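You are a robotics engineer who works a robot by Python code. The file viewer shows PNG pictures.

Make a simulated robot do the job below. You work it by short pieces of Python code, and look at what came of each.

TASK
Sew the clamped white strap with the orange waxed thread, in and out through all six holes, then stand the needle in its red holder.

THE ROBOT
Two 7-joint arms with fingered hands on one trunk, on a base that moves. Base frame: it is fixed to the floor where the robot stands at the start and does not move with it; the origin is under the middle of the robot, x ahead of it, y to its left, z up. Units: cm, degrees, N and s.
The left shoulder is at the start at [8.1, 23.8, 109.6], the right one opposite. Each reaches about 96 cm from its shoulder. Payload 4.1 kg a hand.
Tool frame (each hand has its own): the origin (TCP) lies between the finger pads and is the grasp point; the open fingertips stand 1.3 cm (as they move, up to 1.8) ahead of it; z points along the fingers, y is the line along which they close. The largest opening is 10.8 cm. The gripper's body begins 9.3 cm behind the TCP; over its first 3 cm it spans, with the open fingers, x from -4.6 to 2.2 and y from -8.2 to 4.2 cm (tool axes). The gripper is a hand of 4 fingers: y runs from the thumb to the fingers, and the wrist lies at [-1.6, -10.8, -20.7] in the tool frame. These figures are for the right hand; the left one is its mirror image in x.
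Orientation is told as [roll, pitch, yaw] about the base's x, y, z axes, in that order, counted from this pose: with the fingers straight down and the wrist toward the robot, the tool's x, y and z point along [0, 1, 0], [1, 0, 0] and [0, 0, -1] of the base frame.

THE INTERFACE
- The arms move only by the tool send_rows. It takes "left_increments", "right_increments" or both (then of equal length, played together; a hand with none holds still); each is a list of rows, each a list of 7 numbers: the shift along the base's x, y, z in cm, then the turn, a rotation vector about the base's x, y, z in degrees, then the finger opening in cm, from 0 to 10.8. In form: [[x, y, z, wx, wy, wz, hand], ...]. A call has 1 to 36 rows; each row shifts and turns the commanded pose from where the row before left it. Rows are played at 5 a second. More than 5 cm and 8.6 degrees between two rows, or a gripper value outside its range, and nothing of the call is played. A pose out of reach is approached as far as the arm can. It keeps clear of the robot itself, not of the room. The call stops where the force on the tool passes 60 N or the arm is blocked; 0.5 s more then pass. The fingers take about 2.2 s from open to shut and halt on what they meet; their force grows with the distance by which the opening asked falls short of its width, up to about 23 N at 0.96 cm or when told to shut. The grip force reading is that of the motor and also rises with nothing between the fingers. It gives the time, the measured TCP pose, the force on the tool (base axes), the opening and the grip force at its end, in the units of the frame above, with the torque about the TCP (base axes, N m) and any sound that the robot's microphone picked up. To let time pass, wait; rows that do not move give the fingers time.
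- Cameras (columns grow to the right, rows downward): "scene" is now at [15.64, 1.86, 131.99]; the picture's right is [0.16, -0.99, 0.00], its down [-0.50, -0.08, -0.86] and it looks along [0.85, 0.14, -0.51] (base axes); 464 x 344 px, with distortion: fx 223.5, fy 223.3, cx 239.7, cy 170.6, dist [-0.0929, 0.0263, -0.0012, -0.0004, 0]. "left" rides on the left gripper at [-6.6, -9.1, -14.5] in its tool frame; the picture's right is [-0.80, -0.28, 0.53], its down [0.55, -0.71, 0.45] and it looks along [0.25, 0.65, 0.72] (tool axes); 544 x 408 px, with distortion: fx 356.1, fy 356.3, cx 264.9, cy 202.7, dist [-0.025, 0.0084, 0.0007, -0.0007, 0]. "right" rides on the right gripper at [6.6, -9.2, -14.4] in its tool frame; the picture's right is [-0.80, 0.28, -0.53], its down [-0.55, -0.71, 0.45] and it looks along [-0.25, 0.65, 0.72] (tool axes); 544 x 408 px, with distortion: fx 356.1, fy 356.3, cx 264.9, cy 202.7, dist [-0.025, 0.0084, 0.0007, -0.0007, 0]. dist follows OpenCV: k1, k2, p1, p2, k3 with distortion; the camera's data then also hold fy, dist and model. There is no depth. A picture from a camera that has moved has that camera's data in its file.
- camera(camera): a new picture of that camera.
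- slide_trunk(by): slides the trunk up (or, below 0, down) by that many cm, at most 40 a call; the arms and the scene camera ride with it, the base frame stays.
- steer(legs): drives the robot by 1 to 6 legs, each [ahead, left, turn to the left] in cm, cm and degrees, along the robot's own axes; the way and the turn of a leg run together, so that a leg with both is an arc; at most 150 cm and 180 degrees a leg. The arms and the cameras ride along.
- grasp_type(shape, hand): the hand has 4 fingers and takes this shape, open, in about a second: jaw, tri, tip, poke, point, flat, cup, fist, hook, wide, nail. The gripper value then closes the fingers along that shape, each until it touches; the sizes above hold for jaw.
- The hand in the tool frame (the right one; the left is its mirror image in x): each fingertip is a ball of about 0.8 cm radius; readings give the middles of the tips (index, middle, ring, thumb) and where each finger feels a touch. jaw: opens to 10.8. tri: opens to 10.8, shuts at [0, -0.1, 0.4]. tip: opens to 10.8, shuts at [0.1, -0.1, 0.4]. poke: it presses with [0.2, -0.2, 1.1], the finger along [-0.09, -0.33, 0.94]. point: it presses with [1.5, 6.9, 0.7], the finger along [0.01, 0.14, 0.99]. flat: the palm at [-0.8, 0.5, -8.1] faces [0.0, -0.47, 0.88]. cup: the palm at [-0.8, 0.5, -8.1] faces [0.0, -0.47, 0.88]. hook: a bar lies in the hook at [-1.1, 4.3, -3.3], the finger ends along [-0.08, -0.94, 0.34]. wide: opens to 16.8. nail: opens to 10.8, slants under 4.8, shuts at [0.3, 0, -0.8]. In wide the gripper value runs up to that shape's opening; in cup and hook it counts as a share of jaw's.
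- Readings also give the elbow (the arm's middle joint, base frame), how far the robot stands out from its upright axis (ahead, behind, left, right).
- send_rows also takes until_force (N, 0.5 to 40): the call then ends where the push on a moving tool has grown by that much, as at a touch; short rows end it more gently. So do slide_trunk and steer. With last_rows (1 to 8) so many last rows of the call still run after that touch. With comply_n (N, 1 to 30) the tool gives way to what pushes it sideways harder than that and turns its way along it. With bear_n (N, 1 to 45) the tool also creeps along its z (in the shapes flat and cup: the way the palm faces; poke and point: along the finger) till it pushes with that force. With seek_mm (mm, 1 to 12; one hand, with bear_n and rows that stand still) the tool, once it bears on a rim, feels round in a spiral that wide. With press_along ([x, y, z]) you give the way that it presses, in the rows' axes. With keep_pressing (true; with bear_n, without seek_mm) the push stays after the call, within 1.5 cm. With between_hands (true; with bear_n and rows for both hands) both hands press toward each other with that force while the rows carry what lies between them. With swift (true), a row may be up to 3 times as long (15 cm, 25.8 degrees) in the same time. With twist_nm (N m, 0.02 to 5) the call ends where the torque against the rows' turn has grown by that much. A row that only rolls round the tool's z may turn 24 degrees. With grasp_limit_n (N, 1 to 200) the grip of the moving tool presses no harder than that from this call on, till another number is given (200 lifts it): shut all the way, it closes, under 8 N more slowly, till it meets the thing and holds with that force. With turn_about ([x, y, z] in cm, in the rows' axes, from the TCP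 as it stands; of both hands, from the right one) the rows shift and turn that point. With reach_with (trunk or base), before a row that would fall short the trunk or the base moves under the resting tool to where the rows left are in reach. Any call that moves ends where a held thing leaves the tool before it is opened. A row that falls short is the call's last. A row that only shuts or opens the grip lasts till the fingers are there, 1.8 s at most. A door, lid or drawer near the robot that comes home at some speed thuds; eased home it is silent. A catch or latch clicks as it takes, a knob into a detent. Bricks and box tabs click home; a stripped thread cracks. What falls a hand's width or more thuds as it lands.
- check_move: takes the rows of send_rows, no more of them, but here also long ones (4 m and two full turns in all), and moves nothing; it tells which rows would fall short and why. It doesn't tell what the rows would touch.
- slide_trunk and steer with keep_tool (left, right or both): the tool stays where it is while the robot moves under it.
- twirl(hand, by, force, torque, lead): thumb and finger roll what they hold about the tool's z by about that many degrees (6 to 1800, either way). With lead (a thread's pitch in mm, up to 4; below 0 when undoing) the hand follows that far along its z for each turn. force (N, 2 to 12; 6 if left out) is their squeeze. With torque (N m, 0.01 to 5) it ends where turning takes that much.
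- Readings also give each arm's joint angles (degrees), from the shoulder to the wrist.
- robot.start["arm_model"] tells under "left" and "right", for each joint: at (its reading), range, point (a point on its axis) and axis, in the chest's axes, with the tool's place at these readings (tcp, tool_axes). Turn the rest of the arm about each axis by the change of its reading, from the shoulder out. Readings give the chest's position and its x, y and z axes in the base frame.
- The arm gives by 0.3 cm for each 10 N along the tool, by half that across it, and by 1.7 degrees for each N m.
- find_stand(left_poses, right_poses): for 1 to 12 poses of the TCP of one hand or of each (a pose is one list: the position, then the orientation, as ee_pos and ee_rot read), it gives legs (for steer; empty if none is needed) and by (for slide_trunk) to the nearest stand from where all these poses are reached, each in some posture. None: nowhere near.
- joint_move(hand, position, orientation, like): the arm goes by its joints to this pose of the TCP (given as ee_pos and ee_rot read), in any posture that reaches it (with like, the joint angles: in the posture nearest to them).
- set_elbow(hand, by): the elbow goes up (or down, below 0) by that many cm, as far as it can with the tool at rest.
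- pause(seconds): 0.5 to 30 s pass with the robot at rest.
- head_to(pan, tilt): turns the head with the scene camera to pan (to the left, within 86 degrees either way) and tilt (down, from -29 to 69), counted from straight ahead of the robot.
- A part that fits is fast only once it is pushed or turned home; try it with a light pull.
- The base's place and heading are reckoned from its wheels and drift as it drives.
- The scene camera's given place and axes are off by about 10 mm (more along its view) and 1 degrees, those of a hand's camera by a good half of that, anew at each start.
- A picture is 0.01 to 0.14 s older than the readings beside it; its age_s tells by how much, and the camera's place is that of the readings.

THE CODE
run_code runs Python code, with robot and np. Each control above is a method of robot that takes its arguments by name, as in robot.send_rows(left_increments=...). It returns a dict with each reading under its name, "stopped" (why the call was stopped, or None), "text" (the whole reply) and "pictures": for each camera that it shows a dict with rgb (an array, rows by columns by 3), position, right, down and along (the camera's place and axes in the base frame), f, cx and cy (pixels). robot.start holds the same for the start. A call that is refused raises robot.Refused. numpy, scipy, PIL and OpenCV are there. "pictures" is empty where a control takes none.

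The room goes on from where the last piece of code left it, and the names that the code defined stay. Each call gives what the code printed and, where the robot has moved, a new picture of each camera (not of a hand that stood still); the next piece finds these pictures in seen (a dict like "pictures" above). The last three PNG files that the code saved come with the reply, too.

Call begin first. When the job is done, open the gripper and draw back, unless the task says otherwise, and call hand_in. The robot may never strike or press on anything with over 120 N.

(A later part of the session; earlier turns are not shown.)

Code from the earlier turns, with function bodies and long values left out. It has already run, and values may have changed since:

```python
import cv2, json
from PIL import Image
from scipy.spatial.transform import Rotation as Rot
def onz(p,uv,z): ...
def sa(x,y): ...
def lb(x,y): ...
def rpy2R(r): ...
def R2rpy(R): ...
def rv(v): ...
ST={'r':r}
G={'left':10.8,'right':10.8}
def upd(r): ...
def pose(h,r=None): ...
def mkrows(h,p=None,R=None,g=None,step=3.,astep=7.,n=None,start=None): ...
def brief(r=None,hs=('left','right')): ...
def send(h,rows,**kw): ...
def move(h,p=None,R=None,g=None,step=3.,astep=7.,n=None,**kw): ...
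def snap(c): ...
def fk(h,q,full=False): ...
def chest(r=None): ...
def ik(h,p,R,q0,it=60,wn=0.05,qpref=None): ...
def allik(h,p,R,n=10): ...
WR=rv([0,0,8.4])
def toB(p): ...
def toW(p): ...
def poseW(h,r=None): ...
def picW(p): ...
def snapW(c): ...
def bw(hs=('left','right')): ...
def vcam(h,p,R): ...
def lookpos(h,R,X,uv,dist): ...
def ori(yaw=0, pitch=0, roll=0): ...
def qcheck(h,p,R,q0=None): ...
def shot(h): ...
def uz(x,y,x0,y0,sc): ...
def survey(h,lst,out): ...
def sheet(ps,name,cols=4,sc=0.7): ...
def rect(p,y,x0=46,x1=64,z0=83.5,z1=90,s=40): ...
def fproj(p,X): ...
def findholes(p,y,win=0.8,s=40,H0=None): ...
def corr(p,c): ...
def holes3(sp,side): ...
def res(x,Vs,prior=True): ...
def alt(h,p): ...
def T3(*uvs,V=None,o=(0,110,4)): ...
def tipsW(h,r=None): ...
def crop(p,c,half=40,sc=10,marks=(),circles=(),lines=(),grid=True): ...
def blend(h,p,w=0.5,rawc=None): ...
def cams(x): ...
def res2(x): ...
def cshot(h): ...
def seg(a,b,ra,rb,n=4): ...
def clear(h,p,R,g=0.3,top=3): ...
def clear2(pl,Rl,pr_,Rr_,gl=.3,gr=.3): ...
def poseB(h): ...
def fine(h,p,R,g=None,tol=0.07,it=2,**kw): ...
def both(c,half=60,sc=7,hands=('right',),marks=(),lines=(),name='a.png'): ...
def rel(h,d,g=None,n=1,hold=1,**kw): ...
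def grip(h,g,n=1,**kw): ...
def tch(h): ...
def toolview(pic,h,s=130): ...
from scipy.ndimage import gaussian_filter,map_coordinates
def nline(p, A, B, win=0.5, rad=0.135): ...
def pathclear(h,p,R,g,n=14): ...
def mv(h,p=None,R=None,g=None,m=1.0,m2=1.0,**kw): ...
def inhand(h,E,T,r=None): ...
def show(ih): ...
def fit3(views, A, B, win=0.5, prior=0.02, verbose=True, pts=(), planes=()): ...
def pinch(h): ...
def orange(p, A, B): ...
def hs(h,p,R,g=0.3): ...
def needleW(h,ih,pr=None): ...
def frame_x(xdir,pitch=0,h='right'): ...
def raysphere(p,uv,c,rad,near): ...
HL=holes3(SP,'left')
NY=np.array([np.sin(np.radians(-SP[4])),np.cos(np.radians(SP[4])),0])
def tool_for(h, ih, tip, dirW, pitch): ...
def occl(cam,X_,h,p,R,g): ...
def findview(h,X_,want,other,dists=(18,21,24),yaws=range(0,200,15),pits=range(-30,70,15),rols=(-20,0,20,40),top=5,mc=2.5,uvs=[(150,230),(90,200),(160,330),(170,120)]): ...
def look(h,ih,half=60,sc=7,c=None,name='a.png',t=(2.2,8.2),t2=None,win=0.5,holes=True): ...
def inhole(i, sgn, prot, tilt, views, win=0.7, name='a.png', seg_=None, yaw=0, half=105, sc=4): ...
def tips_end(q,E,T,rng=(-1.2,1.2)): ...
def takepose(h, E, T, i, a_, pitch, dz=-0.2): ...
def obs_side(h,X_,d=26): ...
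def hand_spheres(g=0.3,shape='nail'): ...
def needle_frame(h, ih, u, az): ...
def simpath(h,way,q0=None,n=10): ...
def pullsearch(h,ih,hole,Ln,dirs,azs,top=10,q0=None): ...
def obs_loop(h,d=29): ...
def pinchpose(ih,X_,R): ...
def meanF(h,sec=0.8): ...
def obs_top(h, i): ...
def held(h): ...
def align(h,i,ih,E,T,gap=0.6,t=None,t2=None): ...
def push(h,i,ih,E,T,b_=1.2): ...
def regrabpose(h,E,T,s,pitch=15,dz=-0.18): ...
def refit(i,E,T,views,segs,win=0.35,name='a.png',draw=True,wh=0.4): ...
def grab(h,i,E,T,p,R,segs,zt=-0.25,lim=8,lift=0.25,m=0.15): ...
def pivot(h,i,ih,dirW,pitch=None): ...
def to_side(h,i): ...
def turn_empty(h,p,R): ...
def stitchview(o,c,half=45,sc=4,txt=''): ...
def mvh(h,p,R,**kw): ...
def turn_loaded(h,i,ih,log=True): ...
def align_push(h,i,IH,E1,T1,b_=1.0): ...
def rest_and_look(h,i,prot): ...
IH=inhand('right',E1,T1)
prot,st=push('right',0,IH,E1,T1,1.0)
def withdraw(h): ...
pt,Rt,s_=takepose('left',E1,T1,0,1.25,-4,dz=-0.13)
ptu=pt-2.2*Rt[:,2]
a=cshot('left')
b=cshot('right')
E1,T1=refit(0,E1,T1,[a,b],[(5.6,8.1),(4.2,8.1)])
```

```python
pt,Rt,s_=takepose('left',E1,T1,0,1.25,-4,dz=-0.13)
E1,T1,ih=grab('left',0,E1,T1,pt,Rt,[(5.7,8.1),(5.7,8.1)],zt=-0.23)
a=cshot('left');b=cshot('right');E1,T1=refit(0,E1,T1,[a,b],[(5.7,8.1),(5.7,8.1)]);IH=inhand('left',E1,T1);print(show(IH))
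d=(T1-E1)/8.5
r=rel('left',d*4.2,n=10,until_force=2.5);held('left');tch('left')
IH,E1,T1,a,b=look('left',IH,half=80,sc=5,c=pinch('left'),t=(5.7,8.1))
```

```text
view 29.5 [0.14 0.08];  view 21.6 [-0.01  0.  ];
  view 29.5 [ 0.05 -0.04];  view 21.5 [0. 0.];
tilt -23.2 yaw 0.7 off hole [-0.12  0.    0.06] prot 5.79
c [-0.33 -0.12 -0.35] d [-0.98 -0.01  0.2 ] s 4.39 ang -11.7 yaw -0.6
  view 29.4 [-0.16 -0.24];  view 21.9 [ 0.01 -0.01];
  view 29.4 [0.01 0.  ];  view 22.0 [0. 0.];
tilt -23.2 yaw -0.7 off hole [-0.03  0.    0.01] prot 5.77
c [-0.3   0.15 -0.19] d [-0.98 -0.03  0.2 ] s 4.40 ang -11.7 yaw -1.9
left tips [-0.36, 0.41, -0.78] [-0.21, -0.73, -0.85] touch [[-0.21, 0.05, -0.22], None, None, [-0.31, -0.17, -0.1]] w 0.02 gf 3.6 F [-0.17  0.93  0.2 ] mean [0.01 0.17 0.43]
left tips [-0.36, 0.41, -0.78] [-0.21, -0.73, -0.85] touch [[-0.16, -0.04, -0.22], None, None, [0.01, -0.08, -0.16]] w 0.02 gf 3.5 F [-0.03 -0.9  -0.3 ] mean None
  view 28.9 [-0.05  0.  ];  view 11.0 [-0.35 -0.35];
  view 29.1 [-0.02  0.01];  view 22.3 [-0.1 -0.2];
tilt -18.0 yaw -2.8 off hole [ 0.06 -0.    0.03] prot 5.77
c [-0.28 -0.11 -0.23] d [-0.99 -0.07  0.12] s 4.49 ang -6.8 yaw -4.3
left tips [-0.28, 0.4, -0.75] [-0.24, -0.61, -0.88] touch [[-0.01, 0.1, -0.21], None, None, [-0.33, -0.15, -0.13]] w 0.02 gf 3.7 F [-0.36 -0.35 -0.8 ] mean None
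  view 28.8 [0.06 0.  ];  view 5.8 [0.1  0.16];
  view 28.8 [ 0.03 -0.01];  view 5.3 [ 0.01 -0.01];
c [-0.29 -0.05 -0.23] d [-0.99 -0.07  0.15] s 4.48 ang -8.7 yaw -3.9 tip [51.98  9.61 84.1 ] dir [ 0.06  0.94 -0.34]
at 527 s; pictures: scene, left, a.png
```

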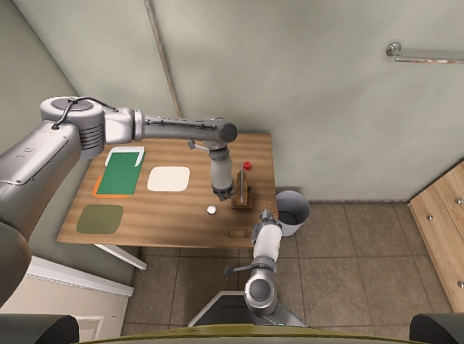

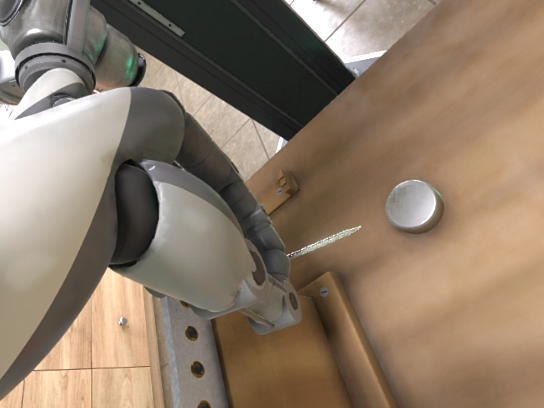

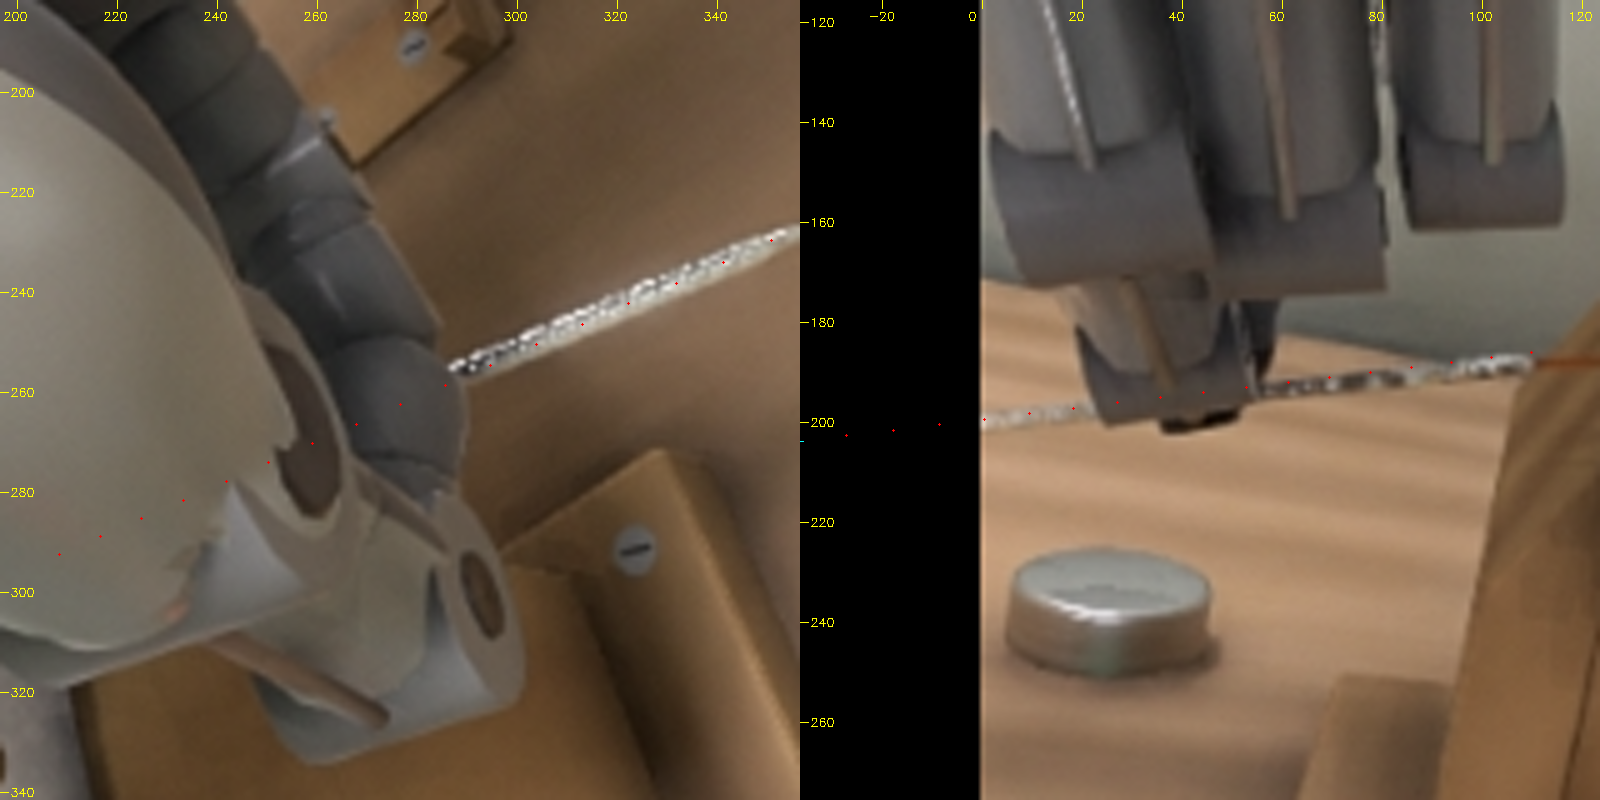

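```python
mv('right',[44,-14,93],ori(-10,30,-15),step=2.5);po,Ro=obs_loop('right',26);mv('right',po,Ro,step=2.5)
def trace(h,way,q0=None,n=6):
    c,Rc=chest();q=np.array(ST['r'][h+'_joint angles'] if q0 is None else q0);p0,R0_=poseW(h)
    for p1,R1 in way:
        p1=np.array(p1,float);w=Rot.from_matrix(R1@R0_.T).as_rotvec(degrees=True);mm=99;ee=0;q6=[]
        for t in np.linspace(0,1,n+1)[1:]:
            p=p0+(p1-p0)*t;R=rv(w*t)@R0_
            q,e,m,pts=ik(h,Rc.T@(toB(p)-c),Rc.T@WR@R,q,it=14,wn=0.03);mm=min(mm,m);ee=max(ee,e);q6.append(round(q[5]))
        print(p1.round(),'q',q.round(),'margin',round(mm),'err',round(ee,2),'q6',q6,'el',toW(Rc@pts[3]+c).round(),clear(h,p1,R1,0.3,1))
        p0,R0_=p1,R1
    return q
way=[([51,y,z],ori(-yaw,pit,0)) for yaw,pit,y,z in [(170,-12,15,93),(130,-12,13,93),(90,-12,12,93),(45,-8,12,92),(5,5,12,90)]]
for ext in ([([48,16,110],ori(-5,25,0)),([46,20,125],ori(-5,40,0)),([44,24,140],ori(-5,55,0))],[([48,16,110],ori(-5,40,0)),([46,20,125],ori(-5,60,0)),([44,24,140],ori(-5,75,0))]):
    trace('left',way+ext);print()
print(toW(chest()[0]))
```

```text
[51. 15. 93.] q [  69.   45.  -88.  105.  100.  -74. -102.] margin 39 err 0.0 q6 [-71, -71, -72, -72, -73, -74] el [ 42.  41. 130.] [(12.83, 'strap')]
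[51. 13. 93.] q [ 62.  48. -82. 108.  93. -62. -64.] margin 36 err 0.0 q6 [-72, -70, -68, -66, -64, -62] el [ 40.  44. 128.] [(10.53, 'strap')]
[51. 12. 93.] q [ 54.  51. -77. 115.  71. -53. -16.] margin 29 err 0.0 q6 [-60, -58, -56, -55, -54, -53] el [ 36.  47. 125.] [(8.89, 'strap')]
[51. 12. 92.] q [ 37.  49. -68. 120.  35. -60.  35.] margin 24 err 0.0 q6 [-53, -53, -54, -56, -58, -60] el [ 30.  48. 117.] [(9.23, 'strap')]
[51. 12. 90.] q [ 19.  36. -61. 119.  -5. -76.  69.] margin 23 err 0.0 q6 [-62, -65, -67, -70, -73, -76] el [ 21.  43. 107.] [(10.69, 'clamp')]
[ 48.  16. 110.] q [ 16.  42. -53. 144. -18. -88.  63.] margin 0 err 2.27 q6 [-78, -80, -82, -84, -86, -88] el [ 19.  47. 109.] [(3.67, 'chest')]
[ 46.  20. 125.] q [ 11.  20. -26. 144. -15. -97.  27.] margin 0 err 15.64 q6 [-89, -90, -91, -92, -94, -97] el [ 17.  35. 101.] [(-1.36, 'chest')]
[ 44.  24. 140.] q [  63.  -21.   22.  144.  -17. -115.  -33.] margin 0 err 17.62 q6 [-102, -107, -114, -115, -115, -115] el [ 38.   5. 120.] [(-4.92, 'chest')]

[51. 15. 93.] q [  69.   45.  -88.  105.  100.  -74. -102.] margin 39 err 0.0 q6 [-71, -71, -72, -72, -73, -74] el [ 42.  41. 130.] [(12.83, 'strap')]
[51. 13. 93.] q [ 62.  48. -82. 108.  93. -62. -64.] margin 36 err 0.0 q6 [-72, -70, -68, -66, -64, -62] el [ 40.  44. 128.] [(10.53, 'strap')]
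[51. 12. 93.] q [ 54.  51. -77. 115.  71. -53. -16.] margin 29 err 0.0 q6 [-60, -58, -56, -55, -54, -53] el [ 36.  47. 125.] [(8.89, 'strap')]
[51. 12. 92.] q [ 37.  49. -68. 120.  35. -60.  35.] margin 24 err 0.0 q6 [-53, -53, -54, -56, -58, -60] el [ 30.  48. 117.] [(9.23, 'strap')]
[51. 12. 90.] q [ 19.  36. -61. 119.  -5. -76.  69.] margin 23 err 0.0 q6 [-62, -65, -67, -70, -73, -76] el [ 21.  43. 107.] [(10.69, 'clamp')]
[ 48.  16. 110.] q [  7.  43. -55. 141. -41. -71.  70.] margin 3 err 0.0 q6 [-76, -76, -76, -75, -73, -71] el [ 13.  48. 108.] [(0.64, 'chest')]
[ 46.  20. 125.] q [  3.  49. -43. 144. -49. -66.  70.] margin 0 err 8.01 q6 [-71, -70, -69, -68, -67, -66] el [ 11.  51. 110.] [(-3.1, 'chest')]
[ 44.  24. 140.] q [  2.  68. -21. 144. -42. -66.  82.] margin 0 err 17.08 q6 [-65, -65, -65, -65, -66, -66] el [ 11.  59. 121.] [(-4.56, 'chest')]

[  0.35  -0.21 136.51]
at 532 s; pictures: scene, right
```

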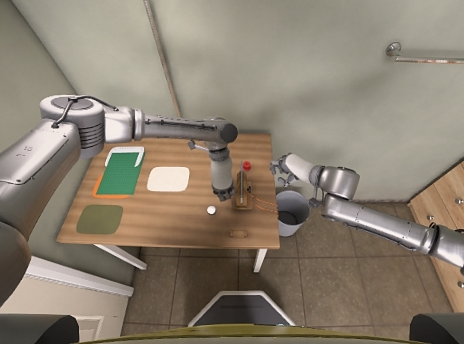

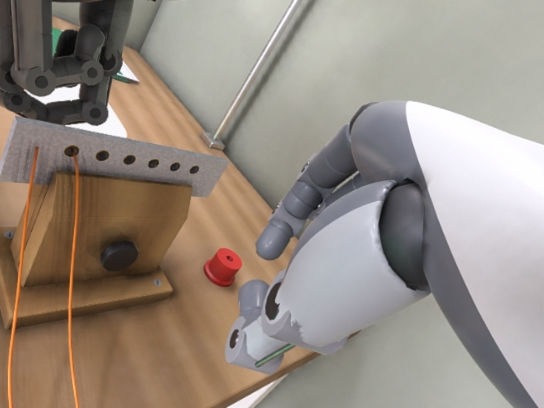

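```python
for ext in ([([57,15,105],ori(-5,30,0)),([65,20,120],ori(-5,55,0)),([73,24,136],ori(-5,80,0))],
            [([57,15,105],ori(-5,30,0)),([65,19,120],ori(-5,45,0)),([74,22,136],ori(-5,65,0))],
            [([56,15,105],ori(-10,35,0)),([63,18,120],ori(-15,65,0)),([70,20,139],ori(-20,90,0))]):
    trace('left',way+ext);print()
```

```text
[51. 15. 93.] q [  69.   45.  -88.  105.  100.  -74. -102.] margin 39 err 0.0 q6 [-71, -71, -72, -72, -73, -74] el [ 42.  41. 130.] [(12.83, 'strap')]
[51. 13. 93.] q [ 62.  48. -82. 108.  93. -62. -64.] margin 36 err 0.0 q6 [-72, -70, -68, -66, -64, -62] el [ 40.  44. 128.] [(10.53, 'strap')]
[51. 12. 93.] q [ 54.  51. -77. 115.  71. -53. -16.] margin 29 err 0.0 q6 [-60, -58, -56, -55, -54, -53] el [ 36.  47. 125.] [(8.89, 'strap')]
[51. 12. 92.] q [ 37.  49. -68. 120.  35. -60.  35.] margin 24 err 0.0 q6 [-53, -53, -54, -56, -58, -60] el [ 30.  48. 117.] [(9.23, 'strap')]
[51. 12. 90.] q [ 19.  36. -61. 119.  -5. -76.  69.] margin 23 err 0.0 q6 [-62, -65, -67, -70, -73, -76] el [ 21.  43. 107.] [(10.69, 'clamp')]
[ 57.  15. 105.] q [ 18.  41. -52. 127. -21. -70.  69.] margin 17 err 0.0 q6 [-76, -75, -74, -73, -72, -70] el [ 21.  46. 109.] [(11.52, 'chest')]
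[ 65.  20. 120.] q [ 21.  44. -38. 123. -33. -53.  75.] margin 16 err 0.0 q6 [-68, -65, -62, -59, -56, -53] el [ 22.  48. 111.] [(16.08, 'chest')]
[ 73.  24. 136.] q [ 28.  37. -20. 106. -52. -29.  87.] margin 23 err 0.0 q6 [-50, -46, -43, -39, -34, -29] el [ 28.  44. 111.] [(9.29, 'lamp')]

[51. 15. 93.] q [  69.   45.  -88.  105.  100.  -74. -102.] margin 39 err 0.0 q6 [-71, -71, -72, -72, -73, -74] el [ 42.  41. 130.] [(12.83, 'strap')]
[51. 13. 93.] q [ 62.  48. -82. 108.  93. -62. -64.] margin 36 err 0.0 q6 [-72, -70, -68, -66, -64, -62] el [ 40.  44. 128.] [(10.53, 'strap')]
[51. 12. 93.] q [ 54.  51. -77. 115.  71. -53. -16.] margin 29 err 0.0 q6 [-60, -58, -56, -55, -54, -53] el [ 36.  47. 125.] [(8.89, 'strap')]
[51. 12. 92.] q [ 37.  49. -68. 120.  35. -60.  35.] margin 24 err 0.0 q6 [-53, -53, -54, -56, -58, -60] el [ 30.  48. 117.] [(9.23, 'strap')]
[51. 12. 90.] q [ 19.  36. -61. 119.  -5. -76.  69.] margin 23 err 0.0 q6 [-62, -65, -67, -70, -73, -76] el [ 21.  43. 107.] [(10.69, 'clamp')]
[ 57.  15. 105.] q [ 18.  41. -52. 127. -21. -70.  69.] margin 17 err 0.0 q6 [-76, -75, -74, -73, -72, -70] el [ 21.  46. 109.] [(11.52, 'chest')]
[ 65.  19. 120.] q [ 27.  46. -41. 127. -17. -64.  67.] margin 15 err 0.0 q6 [-70, -69, -68, -67, -66, -64] el [ 26.  48. 113.] [(16.95, 'chest')]
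[ 74.  22. 136.] q [ 38.  45. -30. 114. -22. -48.  70.] margin 18 err 0.0 q6 [-62, -60, -57, -54, -51, -48] el [ 32.  47. 117.] [(7.47, 'lamp')]

[51. 15. 93.] q [  69.   45.  -88.  105.  100.  -74. -102.] margin 39 err 0.0 q6 [-71, -71, -72, -72, -73, -74] el [ 42.  41. 130.] [(12.83, 'strap')]
[51. 13. 93.] q [ 62.  48. -82. 108.  93. -62. -64.] margin 36 err 0.0 q6 [-72, -70, -68, -66, -64, -62] el [ 40.  44. 128.] [(10.53, 'strap')]
[51. 12. 93.] q [ 54.  51. -77. 115.  71. -53. -16.] margin 29 err 0.0 q6 [-60, -58, -56, -55, -54, -53] el [ 36.  47. 125.] [(8.89, 'strap')]
[51. 12. 92.] q [ 37.  49. -68. 120.  35. -60.  35.] margin 24 err 0.0 q6 [-53, -53, -54, -56, -58, -60] el [ 30.  48. 117.] [(9.23, 'strap')]
[51. 12. 90.] q [ 19.  36. -61. 119.  -5. -76.  69.] margin 23 err 0.0 q6 [-62, -65, -67, -70, -73, -76] el [ 21.  43. 107.] [(10.69, 'clamp')]
[ 56.  15. 105.] q [ 14.  44. -52. 127. -28. -60.  72.] margin 17 err 0.0 q6 [-74, -72, -69, -67, -63, -60] el [ 18.  48. 109.] [(10.03, 'chest')]
[ 63.  18. 120.] q [ 12.  41. -31. 118. -51. -30.  86.] margin 17 err 0.0 q6 [-56, -51, -47, -42, -36, -30] el [ 18.  47. 108.] [(14.88, 'chest')]
[ 70.  20. 139.] q [ 26.  18.  -2. 104. -63.   2.  89.] margin 27 err 0.0 q6 [-26, -22, -17, -11, -4, 2] el [ 27.  34. 105.] [(6.9, 'lamp')]
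at 532 s; pictures: none, as the robot has not moved
```

```python
h='left'
mvh(h,[51,9,90],poseW(h)[1])
turn_loaded(h,0,IH)
def eye(h): return needleW(h,IH)[0]
mvh(h,[57,14,105],ori(-5,30,0));print(np.linalg.norm(eye(h)-HL[0]))
mvh(h,[63,17,120],ori(-5,52,0));print(np.linalg.norm(eye(h)-HL[0]));tch(h);bw()
a=cshot('right');Image.fromarray(cv2.resize(a['rgb'],None,fx=2,fy=2,interpolation=cv2.INTER_CUBIC)).save('a.png')
```

```text
170 [75.2, 44.6, -96.7, 105.5, 103.9, -66.6, -102.3] 3.3
130 [73.2, 48.4, -95.6, 108.8, 100.1, -50.8, -65.0] 3.4
90 [70.9, 52.5, -98.8, 116.5, 72.8, -38.1, -8.7] 3.1
45 [49.9, 53.7, -84.5, 121.0, 32.7, -51.5, 48.3] 3.3
5 [29.8, 43.3, -74.5, 120.1, -2.9, -76.3, 83.7] 3.8
26.233237594075838
40.74767209510464
left tips [-0.4, 0.41, -0.78] [-0.24, -0.61, -0.88] touch [[-0.23, 0.01, -0.19], None, None, [-0.18, -0.1, -0.11]] w 0.02 gf 3.4 F [-0.12  0.52 -0.9 ] mean None
t 550.3 stopped: None
  left [ 63.    17.03 119.84] [ -0.2 -52.   -5.2] F [-0.12  0.52 -0.9 ] w 0.02 gf 3.4 q [37.0, 56.0, -61.2, 128.3, -32.0, -69.0, 90.8] el [ 28.44  52.07 119.9 ]
  right [ 56.19 -12.17  89.08] [  5.5 -24.9  42.7] F [-0.12  1.23 -0.6 ] w 1.44 gf 0.2 q [19.8, 48.1, -59.9, 104.5, 6.9, -13.7, 43.7] el [ 20.84 -49.79 111.17]
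  >> ["left joints allow a turn about the tool's z of: [340.0, -110.0]"]
at 550 s; pictures: scene, left, a.png
```

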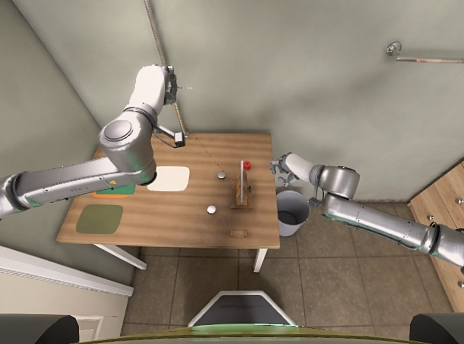

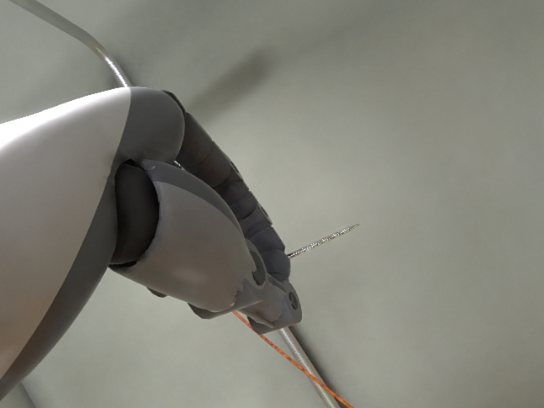

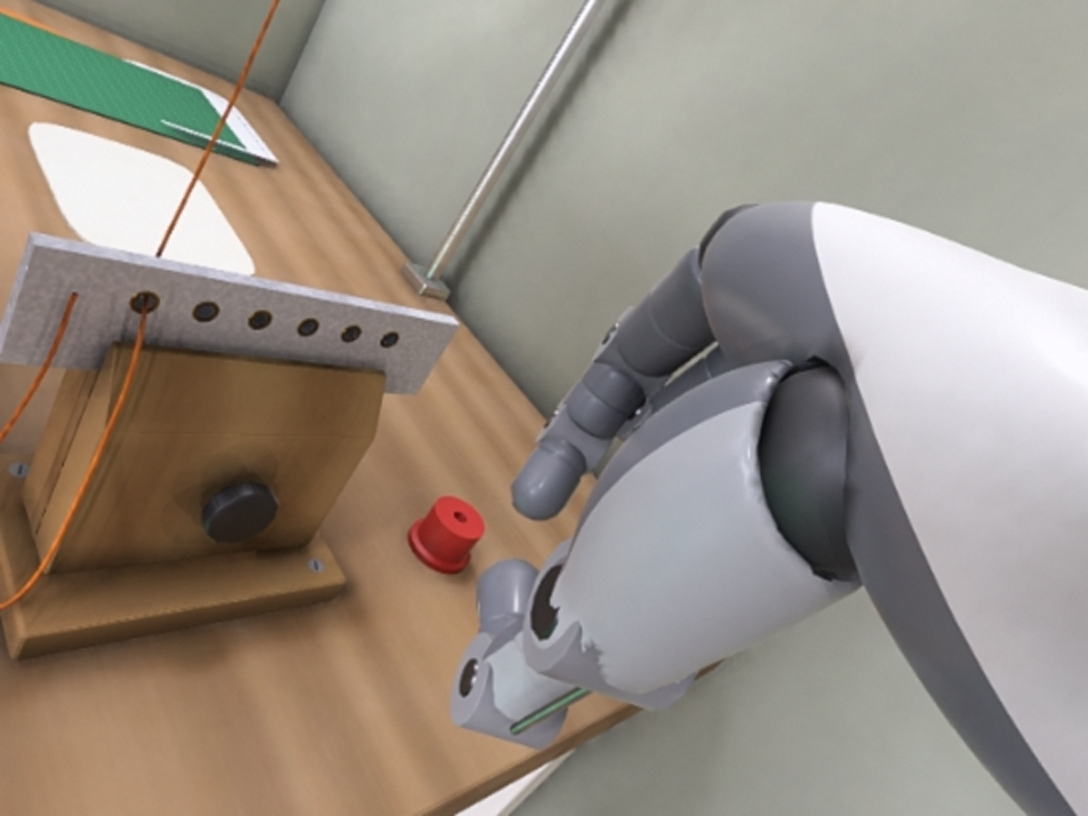

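```python
p,R=poseW('right');mv('right',p+[-3.5,0.5,0.5],R,step=2)
def pull_to(h,hole,u,L,R=None,step=1.0):
    u=np.array(u,float)/np.linalg.norm(u);p0,R0_=poseW(h);R=R0_ if R is None else R
    e=IH['c']-(8.5-IH['s'])*IH['d'];p=hole+u*L-R@e
    mvh(h,p,R,step=step,until_force=None) if False else mvh(h,p,R,step=step)
    return np.linalg.norm(eye(h)-hole)
US=np.array([20,24,50.6]);ims=[];cc=np.array([50.2,-1.2,85.5])
for L,pit in [(48,62),(51,66),(53,69),(55,72)]:
    Lr=pull_to('left',HL[0],US,L,ori(-5,pit,0),step=1.0 if L<50 else 0.5);ims.append(stitchview('right',cc,half=65,sc=4,txt='%.1f'%Lr))
sheet(ims,'a.png',2,1);tch('left');bw()
```

```text
left tips [-0.4, 0.41, -0.78] [-0.24, -0.61, -0.88] touch [[-0.24, -0.02, -0.2], None, None, [-0.21, -0.12, 0.0]] w 0.02 gf 3.5 F [ 0.25 -0.34 -0.7 ] mean None
t 560.5 stopped: None
  left [ 70.2   18.47 133.63] [  0.2 -71.5  -5.2] F [ 0.25 -0.34 -0.7 ] w 0.02 gf 3.5 q [44.5, 56.5, -53.1, 117.4, -41.4, -59.4, 98.3] el [ 31.87  51.01 123.57]
  right [ 52.7  -11.97  89.63] [  5.5 -24.9  42.7] F [-0.44 -0.24 -1.1 ] w 1.44 gf 0.2 q [14.8, 48.4, -58.0, 109.7, 3.5, -16.4, 43.4] el [ 17.74 -50.18 110.87]
  >> ["left joints allow a turn about the tool's z of: [330.0, -140.0]"]
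at 561 s; pictures: scene, right, left, a.png
```

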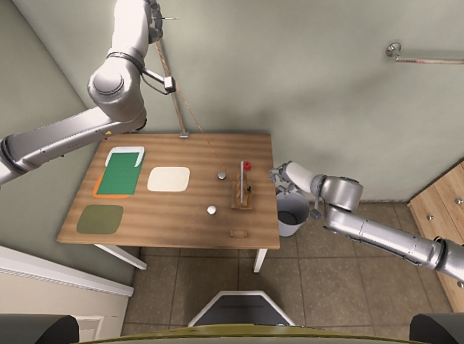

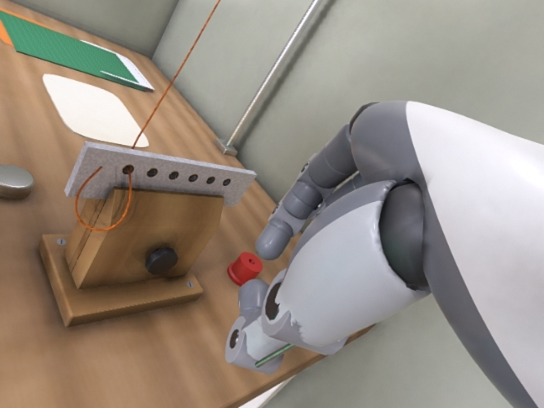

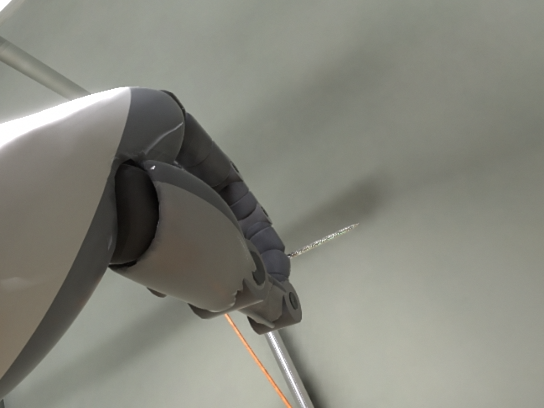

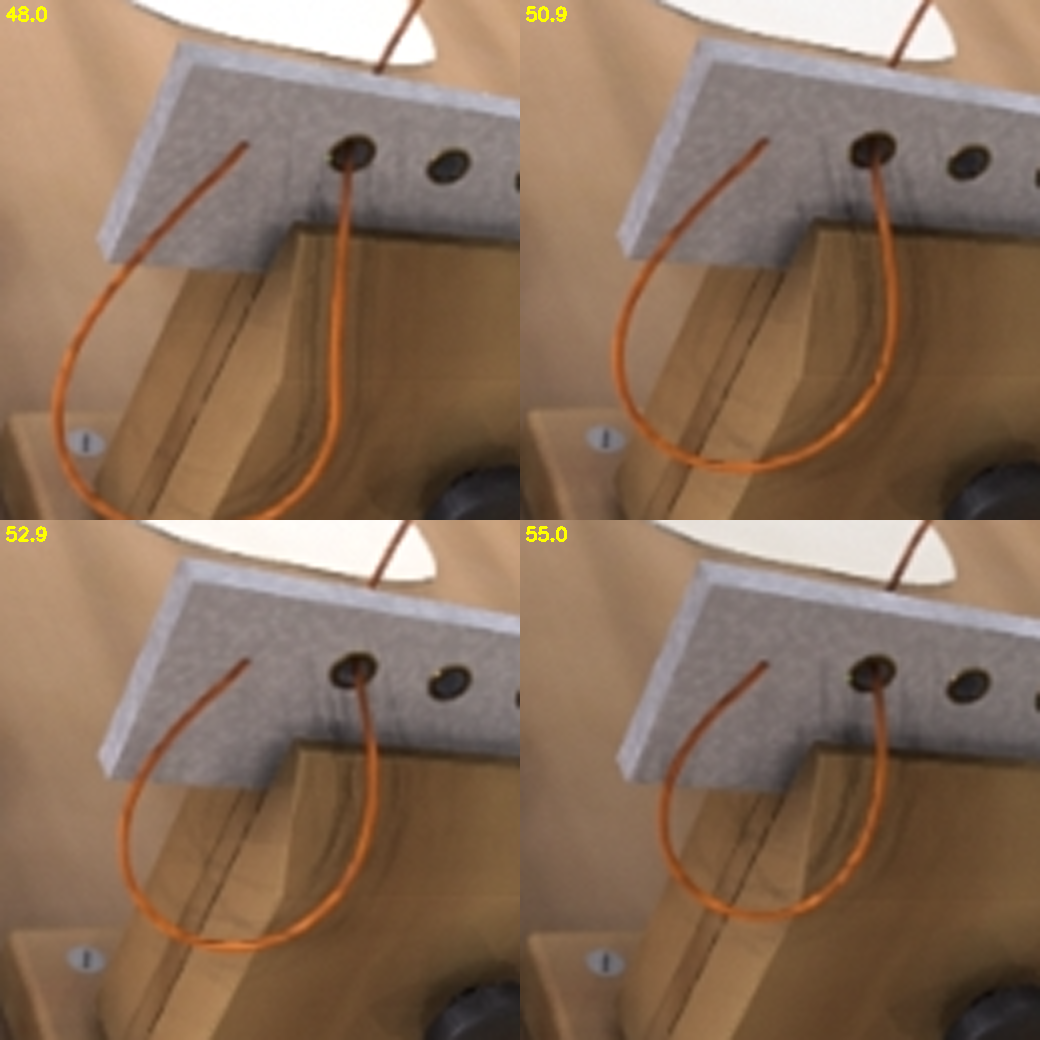

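```python
ims=[];cc=np.array([50.2,-1.2,86.0])
for L in (56,57,58,59):
    Lr=pull_to('left',HL[0],US,L,ori(-5,72+(L-55),0),step=0.25);upd(robot.pause(seconds=0.6));ims.append(stitchview('right',cc,half=45,sc=6,txt='%.1f'%Lr))
sheet(ims,'a.png',2,1);tch('left');print(clear('left',*poseW('left')))
```

```text
left tips [-0.33, 0.45, -0.89] [-0.24, -0.61, -0.88] touch [[-0.2, 0.08, -0.17], None, None, [-0.24, -0.1, -0.13]] w 0.02 gf 3.4 F [-1.41  0.01  0.5 ] mean [-0.09 -0.04 -0.41]
[(7.46, 'lamp'), (13.61, 'pole'), (17.29, 'back')]
at 569 s; pictures: scene, left, a.png
```

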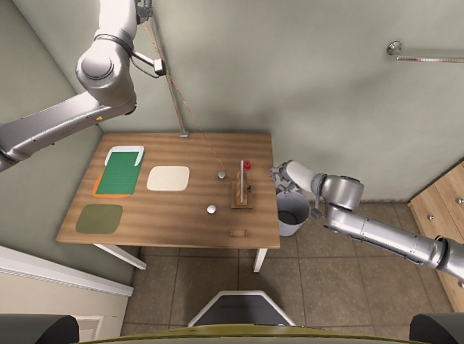

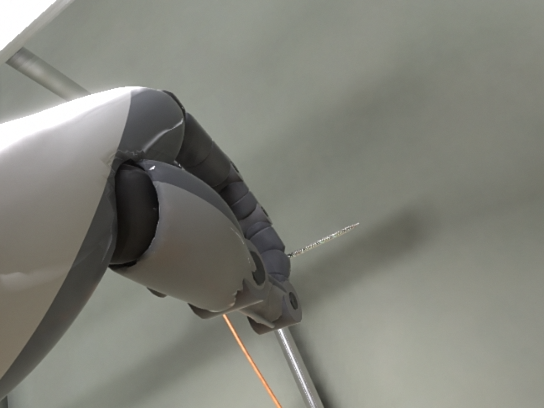

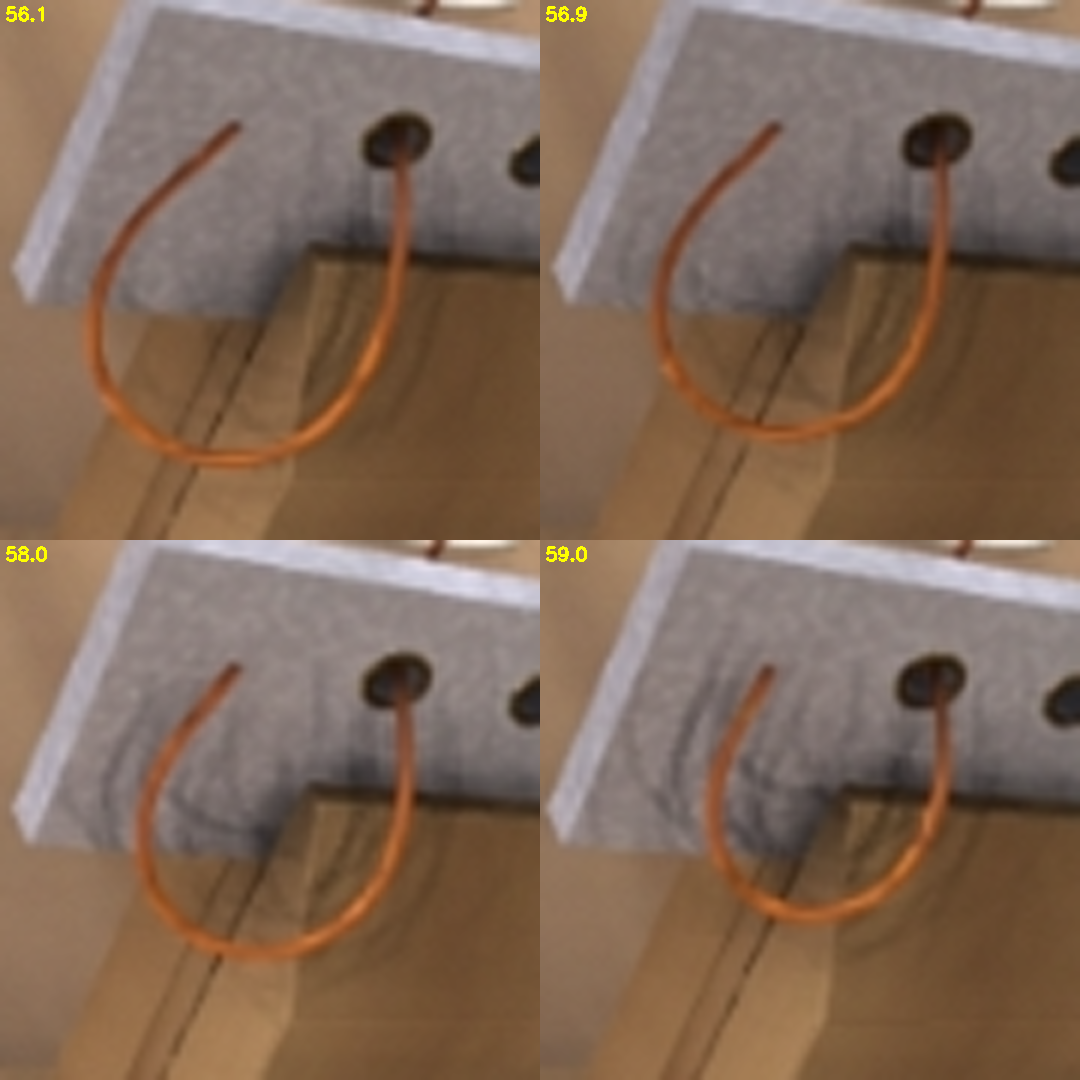

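```python
ims=[];cc=np.array([50.2,-1.2,86.4])
for L in (59.5,60.0):
    Lr=pull_to('left',HL[0],US,L,ori(-5,77,0),step=0.15);upd(robot.pause(seconds=0.6));ims.append(stitchview('right',cc,half=35,sc=10,txt='%.1f'%Lr))
sheet(ims,'a.png',2,1);tch('left');print(clear('left',*poseW('left')))
```

```text
left tips [-0.33, 0.45, -0.89] [-0.24, -0.61, -0.88] touch [[-0.18, -0.01, -0.16], None, None, [-0.24, -0.12, -0.15]] w 0.02 gf 3.8 F [ 0.27 -0.24  0.6 ] mean [-0.04 -0.17  0.28]
[(6.79, 'lamp'), (13.23, 'pole'), (17.12, 'back')]
at 573 s; pictures: scene, left, a.png
```

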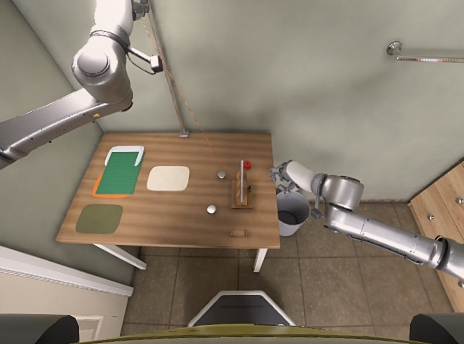

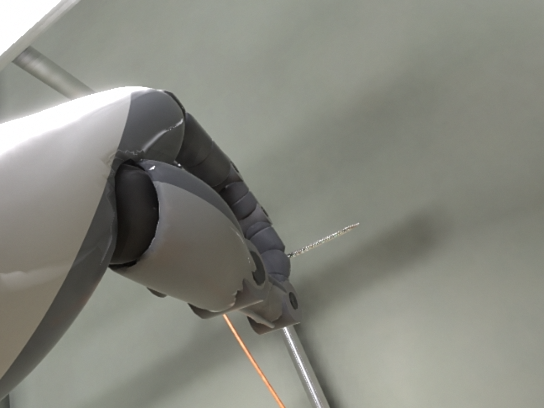

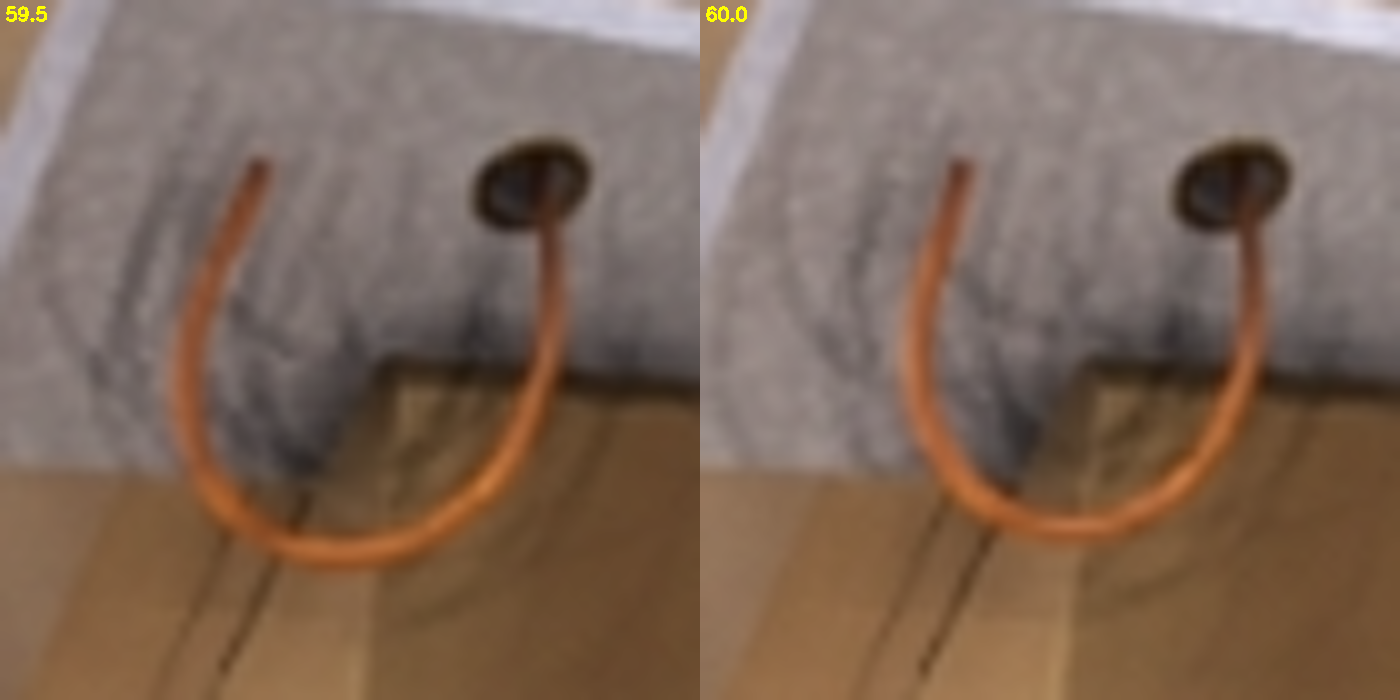

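```python
def orange_px(q):
    im=q['rgb'].astype(float);r,g,b=im[...,0],im[...,1],im[...,2]
    return (r-g)/(r+g+b+30)+0.5*(g-b)/(r+g+b+30)
def sag(q,A,B,ts=(0.1,0.15,0.2,0.25,0.3,0.35,0.4,0.5)):
    from scipy.ndimage import map_coordinates
    O=orange_px(q);out=[]
    for t in ts:
        dz=np.arange(-8,1,0.04);sc_=np.zeros(len(dz));ok=True
        for dt in np.linspace(-0.012,0.012,5):
            P=A+(t+dt)*(B-A)+dz[:,None]*np.array([0,0,1.]);uv=fproj(q,P);v=map_coordinates(O,[uv[:,1],uv[:,0]],order=1,cval=-1)
            sc_+=v-gaussian_filter(v,14,mode='nearest')
            ins=(uv[:,1]>4)&(uv[:,1]<404)&(uv[:,0]>4)&(uv[:,0]<540)
        ins=np.convolve(ins,np.ones(31),'same')>30.5
        if not ins.any(): continue
        k=np.argmax(np.where(ins,sc_,-9));out.append((t,round(dz[k],2),round(-dz[k]/(4*t*(1-t)),2),round(sc_[k],2)))
    return out
a=cshot('right');print(sag(a,HL[0],eye('left')))
im=a['rgb'].copy()
for uv in fproj(a,np.linspace(HL[0],eye('left'),60)):
    if 0<uv[1]<408: cv2.circle(im,(int(uv[0]),int(uv[1])),0,(0,0,255),-1)
Image.fromarray(cv2.resize(im[:260,40:330],None,fx=4,fy=4,interpolation=cv2.INTER_CUBIC)).save('a.png')
```

```text
[(0.1, np.float64(-4.44), np.float64(12.33), np.float64(0.15)), (0.15, np.float64(-5.56), np.float64(10.9), np.float64(0.09)), (0.2, np.float64(-6.44), np.float64(10.06), np.float64(0.09)), (0.25, np.float64(-6.12), np.float64(8.16), np.float64(0.06)), (0.3, np.float64(-6.84), np.float64(8.14), np.float64(0.09))]
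at 573 s; pictures: a.png
```

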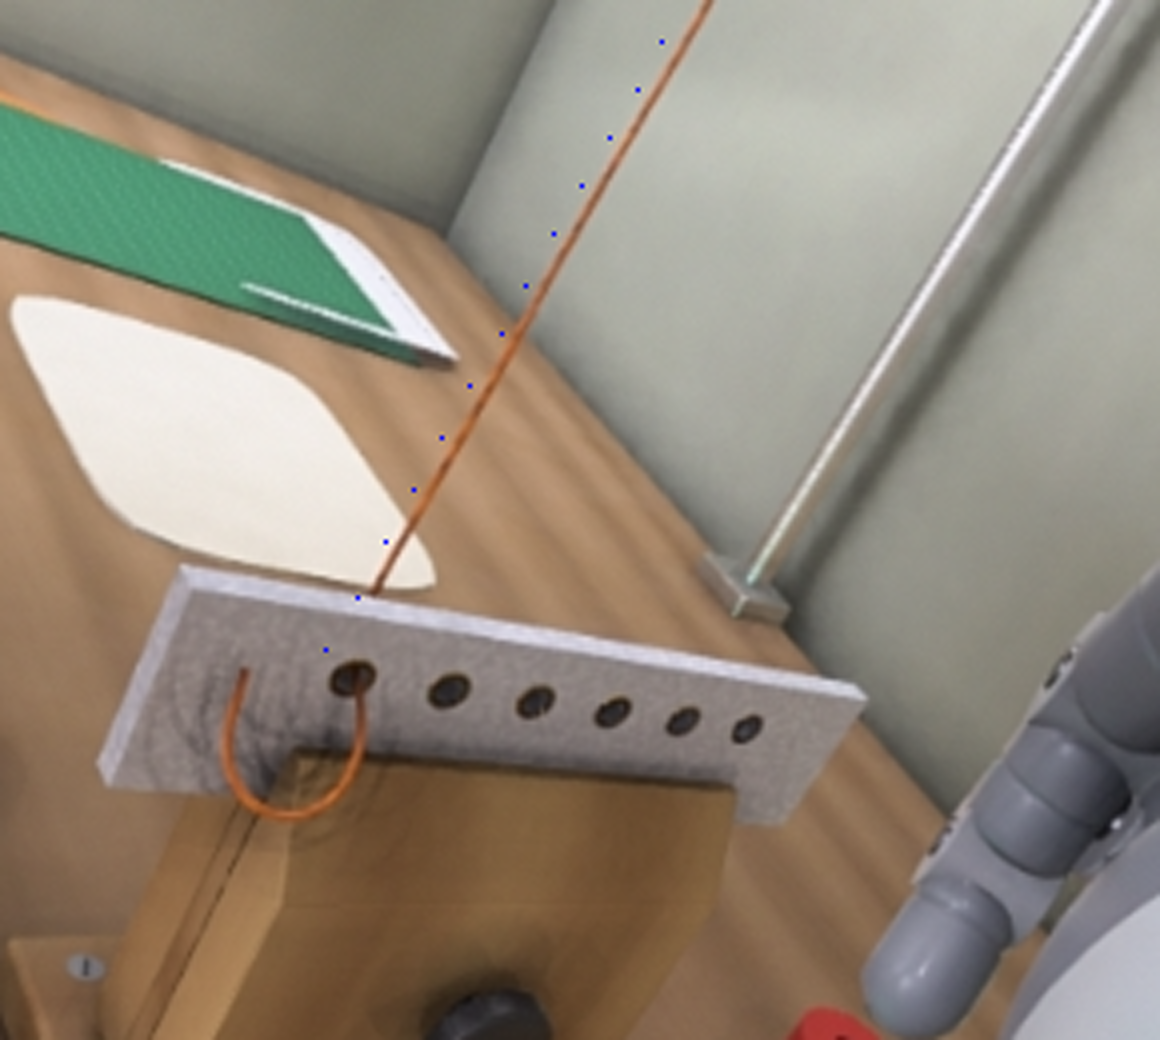

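```python
ims=[];cc=np.array([50.2,-1.2,86.4])
for L in (60.5,61.0):
    Lr=pull_to('left',HL[0],US,L,ori(-5,78,0),step=0.12);upd(robot.pause(seconds=0.6));ims.append(stitchview('right',cc,half=35,sc=10,txt='%.1f'%Lr))
    a=cshot('right');print([(x[0],float(x[1])) for x in sag(a,HL[0],eye('left'))])
sheet(ims,'a.png',2,1);tch('left');print(clear('left',*poseW('left')))
```

```text
[(0.1, -1.24), (0.15, -0.36), (0.2, -0.56), (0.25, -3.12), (0.3, -5.68)]
[(0.1, -2.08), (0.15, -3.6), (0.2, -0.6), (0.25, -3.2), (0.3, -5.8)]
left tips [-0.33, 0.45, -0.89] [-0.24, -0.61, -0.88] touch [[-0.22, 0.07, -0.21], None, None, [-0.29, -0.07, -0.05]] w 0.02 gf 3.7 F [-0.47 -0.44 -0.5 ] mean [ 0.12 -0.05 -0.19]
[(6.11, 'lamp'), (12.7, 'pole'), (16.62, 'back')]
at 577 s; pictures: scene, left, a.png
```

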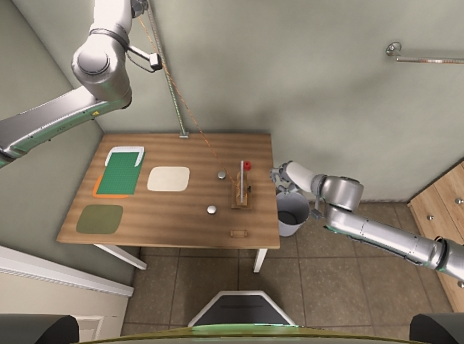

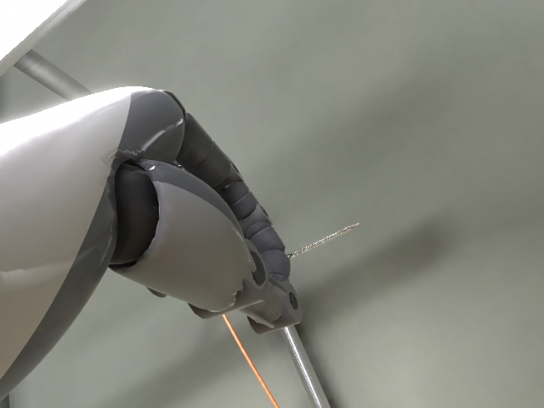

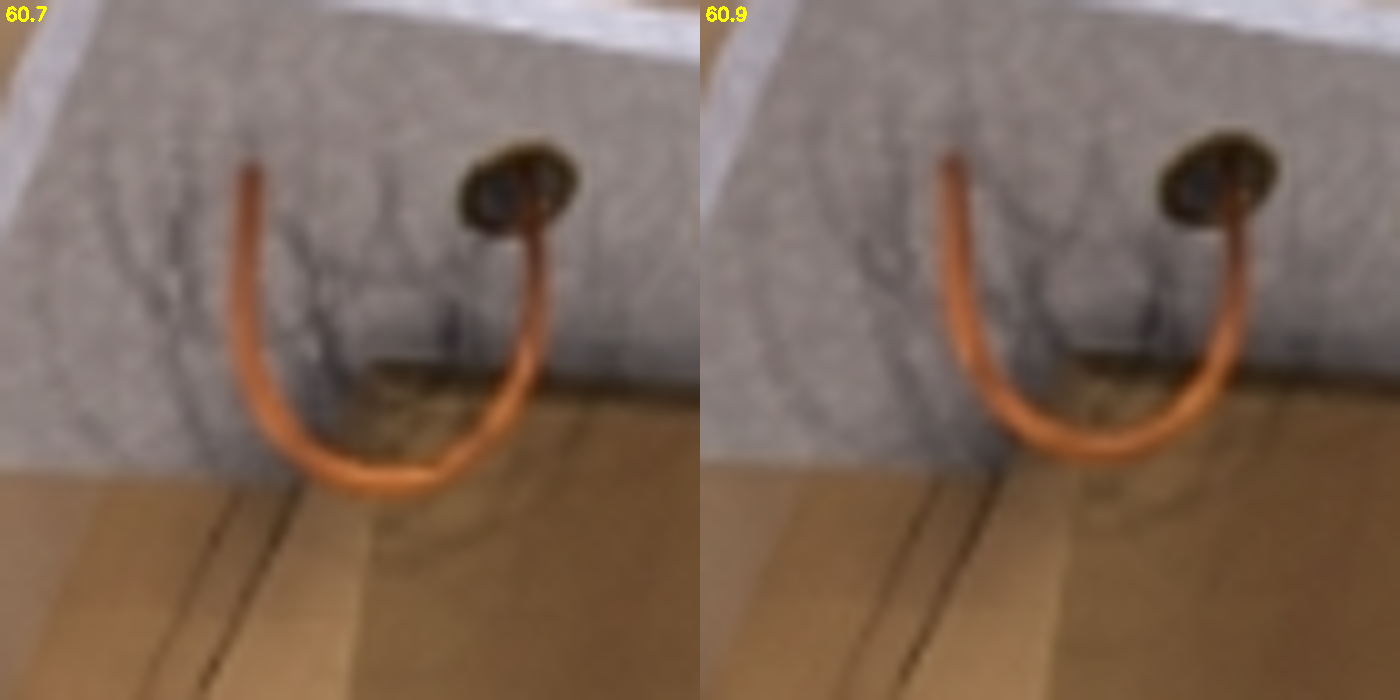

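```python
h='left';ims=[]
mvh(h,[68,20,128],ori(-5,68,0),step=2);ims.append(stitchview('right',cc,half=35,sc=6,txt='a'))
mvh(h,[61,22,110],ori(-5,40,0),step=2);ims.append(stitchview('right',cc,half=35,sc=6,txt='b'))
mvh(h,[55,21,95],ori(-5,22,0),step=2);ims.append(stitchview('right',cc,half=35,sc=6,txt='c'))
pre=tool_for(h,IH,HL[1]+NY*2.0,-NY,20)
mvh(h,pre[0]+[0,5,1],pre[1]);mvh(h,*pre,step=1);ims.append(stitchview('right',cc,half=35,sc=6,txt='d'))
sheet(ims,'b.png',4,1);bw()
```

```text
t 587.8 stopped: None
  left [53.08  6.78 87.18] [ -9.9 -19.4   3.2] F [ 0.21 -0.64 -0.1 ] w 0.02 gf 3.8 q [22.3, 33.9, -74.1, 106.2, -28.7, -67.0, 99.4] el [ 22.78  41.85 106.04]
  right [ 52.44 -11.83  89.62] [  5.4 -25.   42.8] F [ 0.12 -0.52  0.3 ] w 1.44 gf 0.1 q [14.9, 48.7, -58.0, 110.2, 3.6, -16.7, 43.6] el [ 17.64 -50.38 110.79]
  >> ["left joints allow a turn about the tool's z of: [360.0, -100.0]"]
at 588 s; pictures: scene, left, b.png
```

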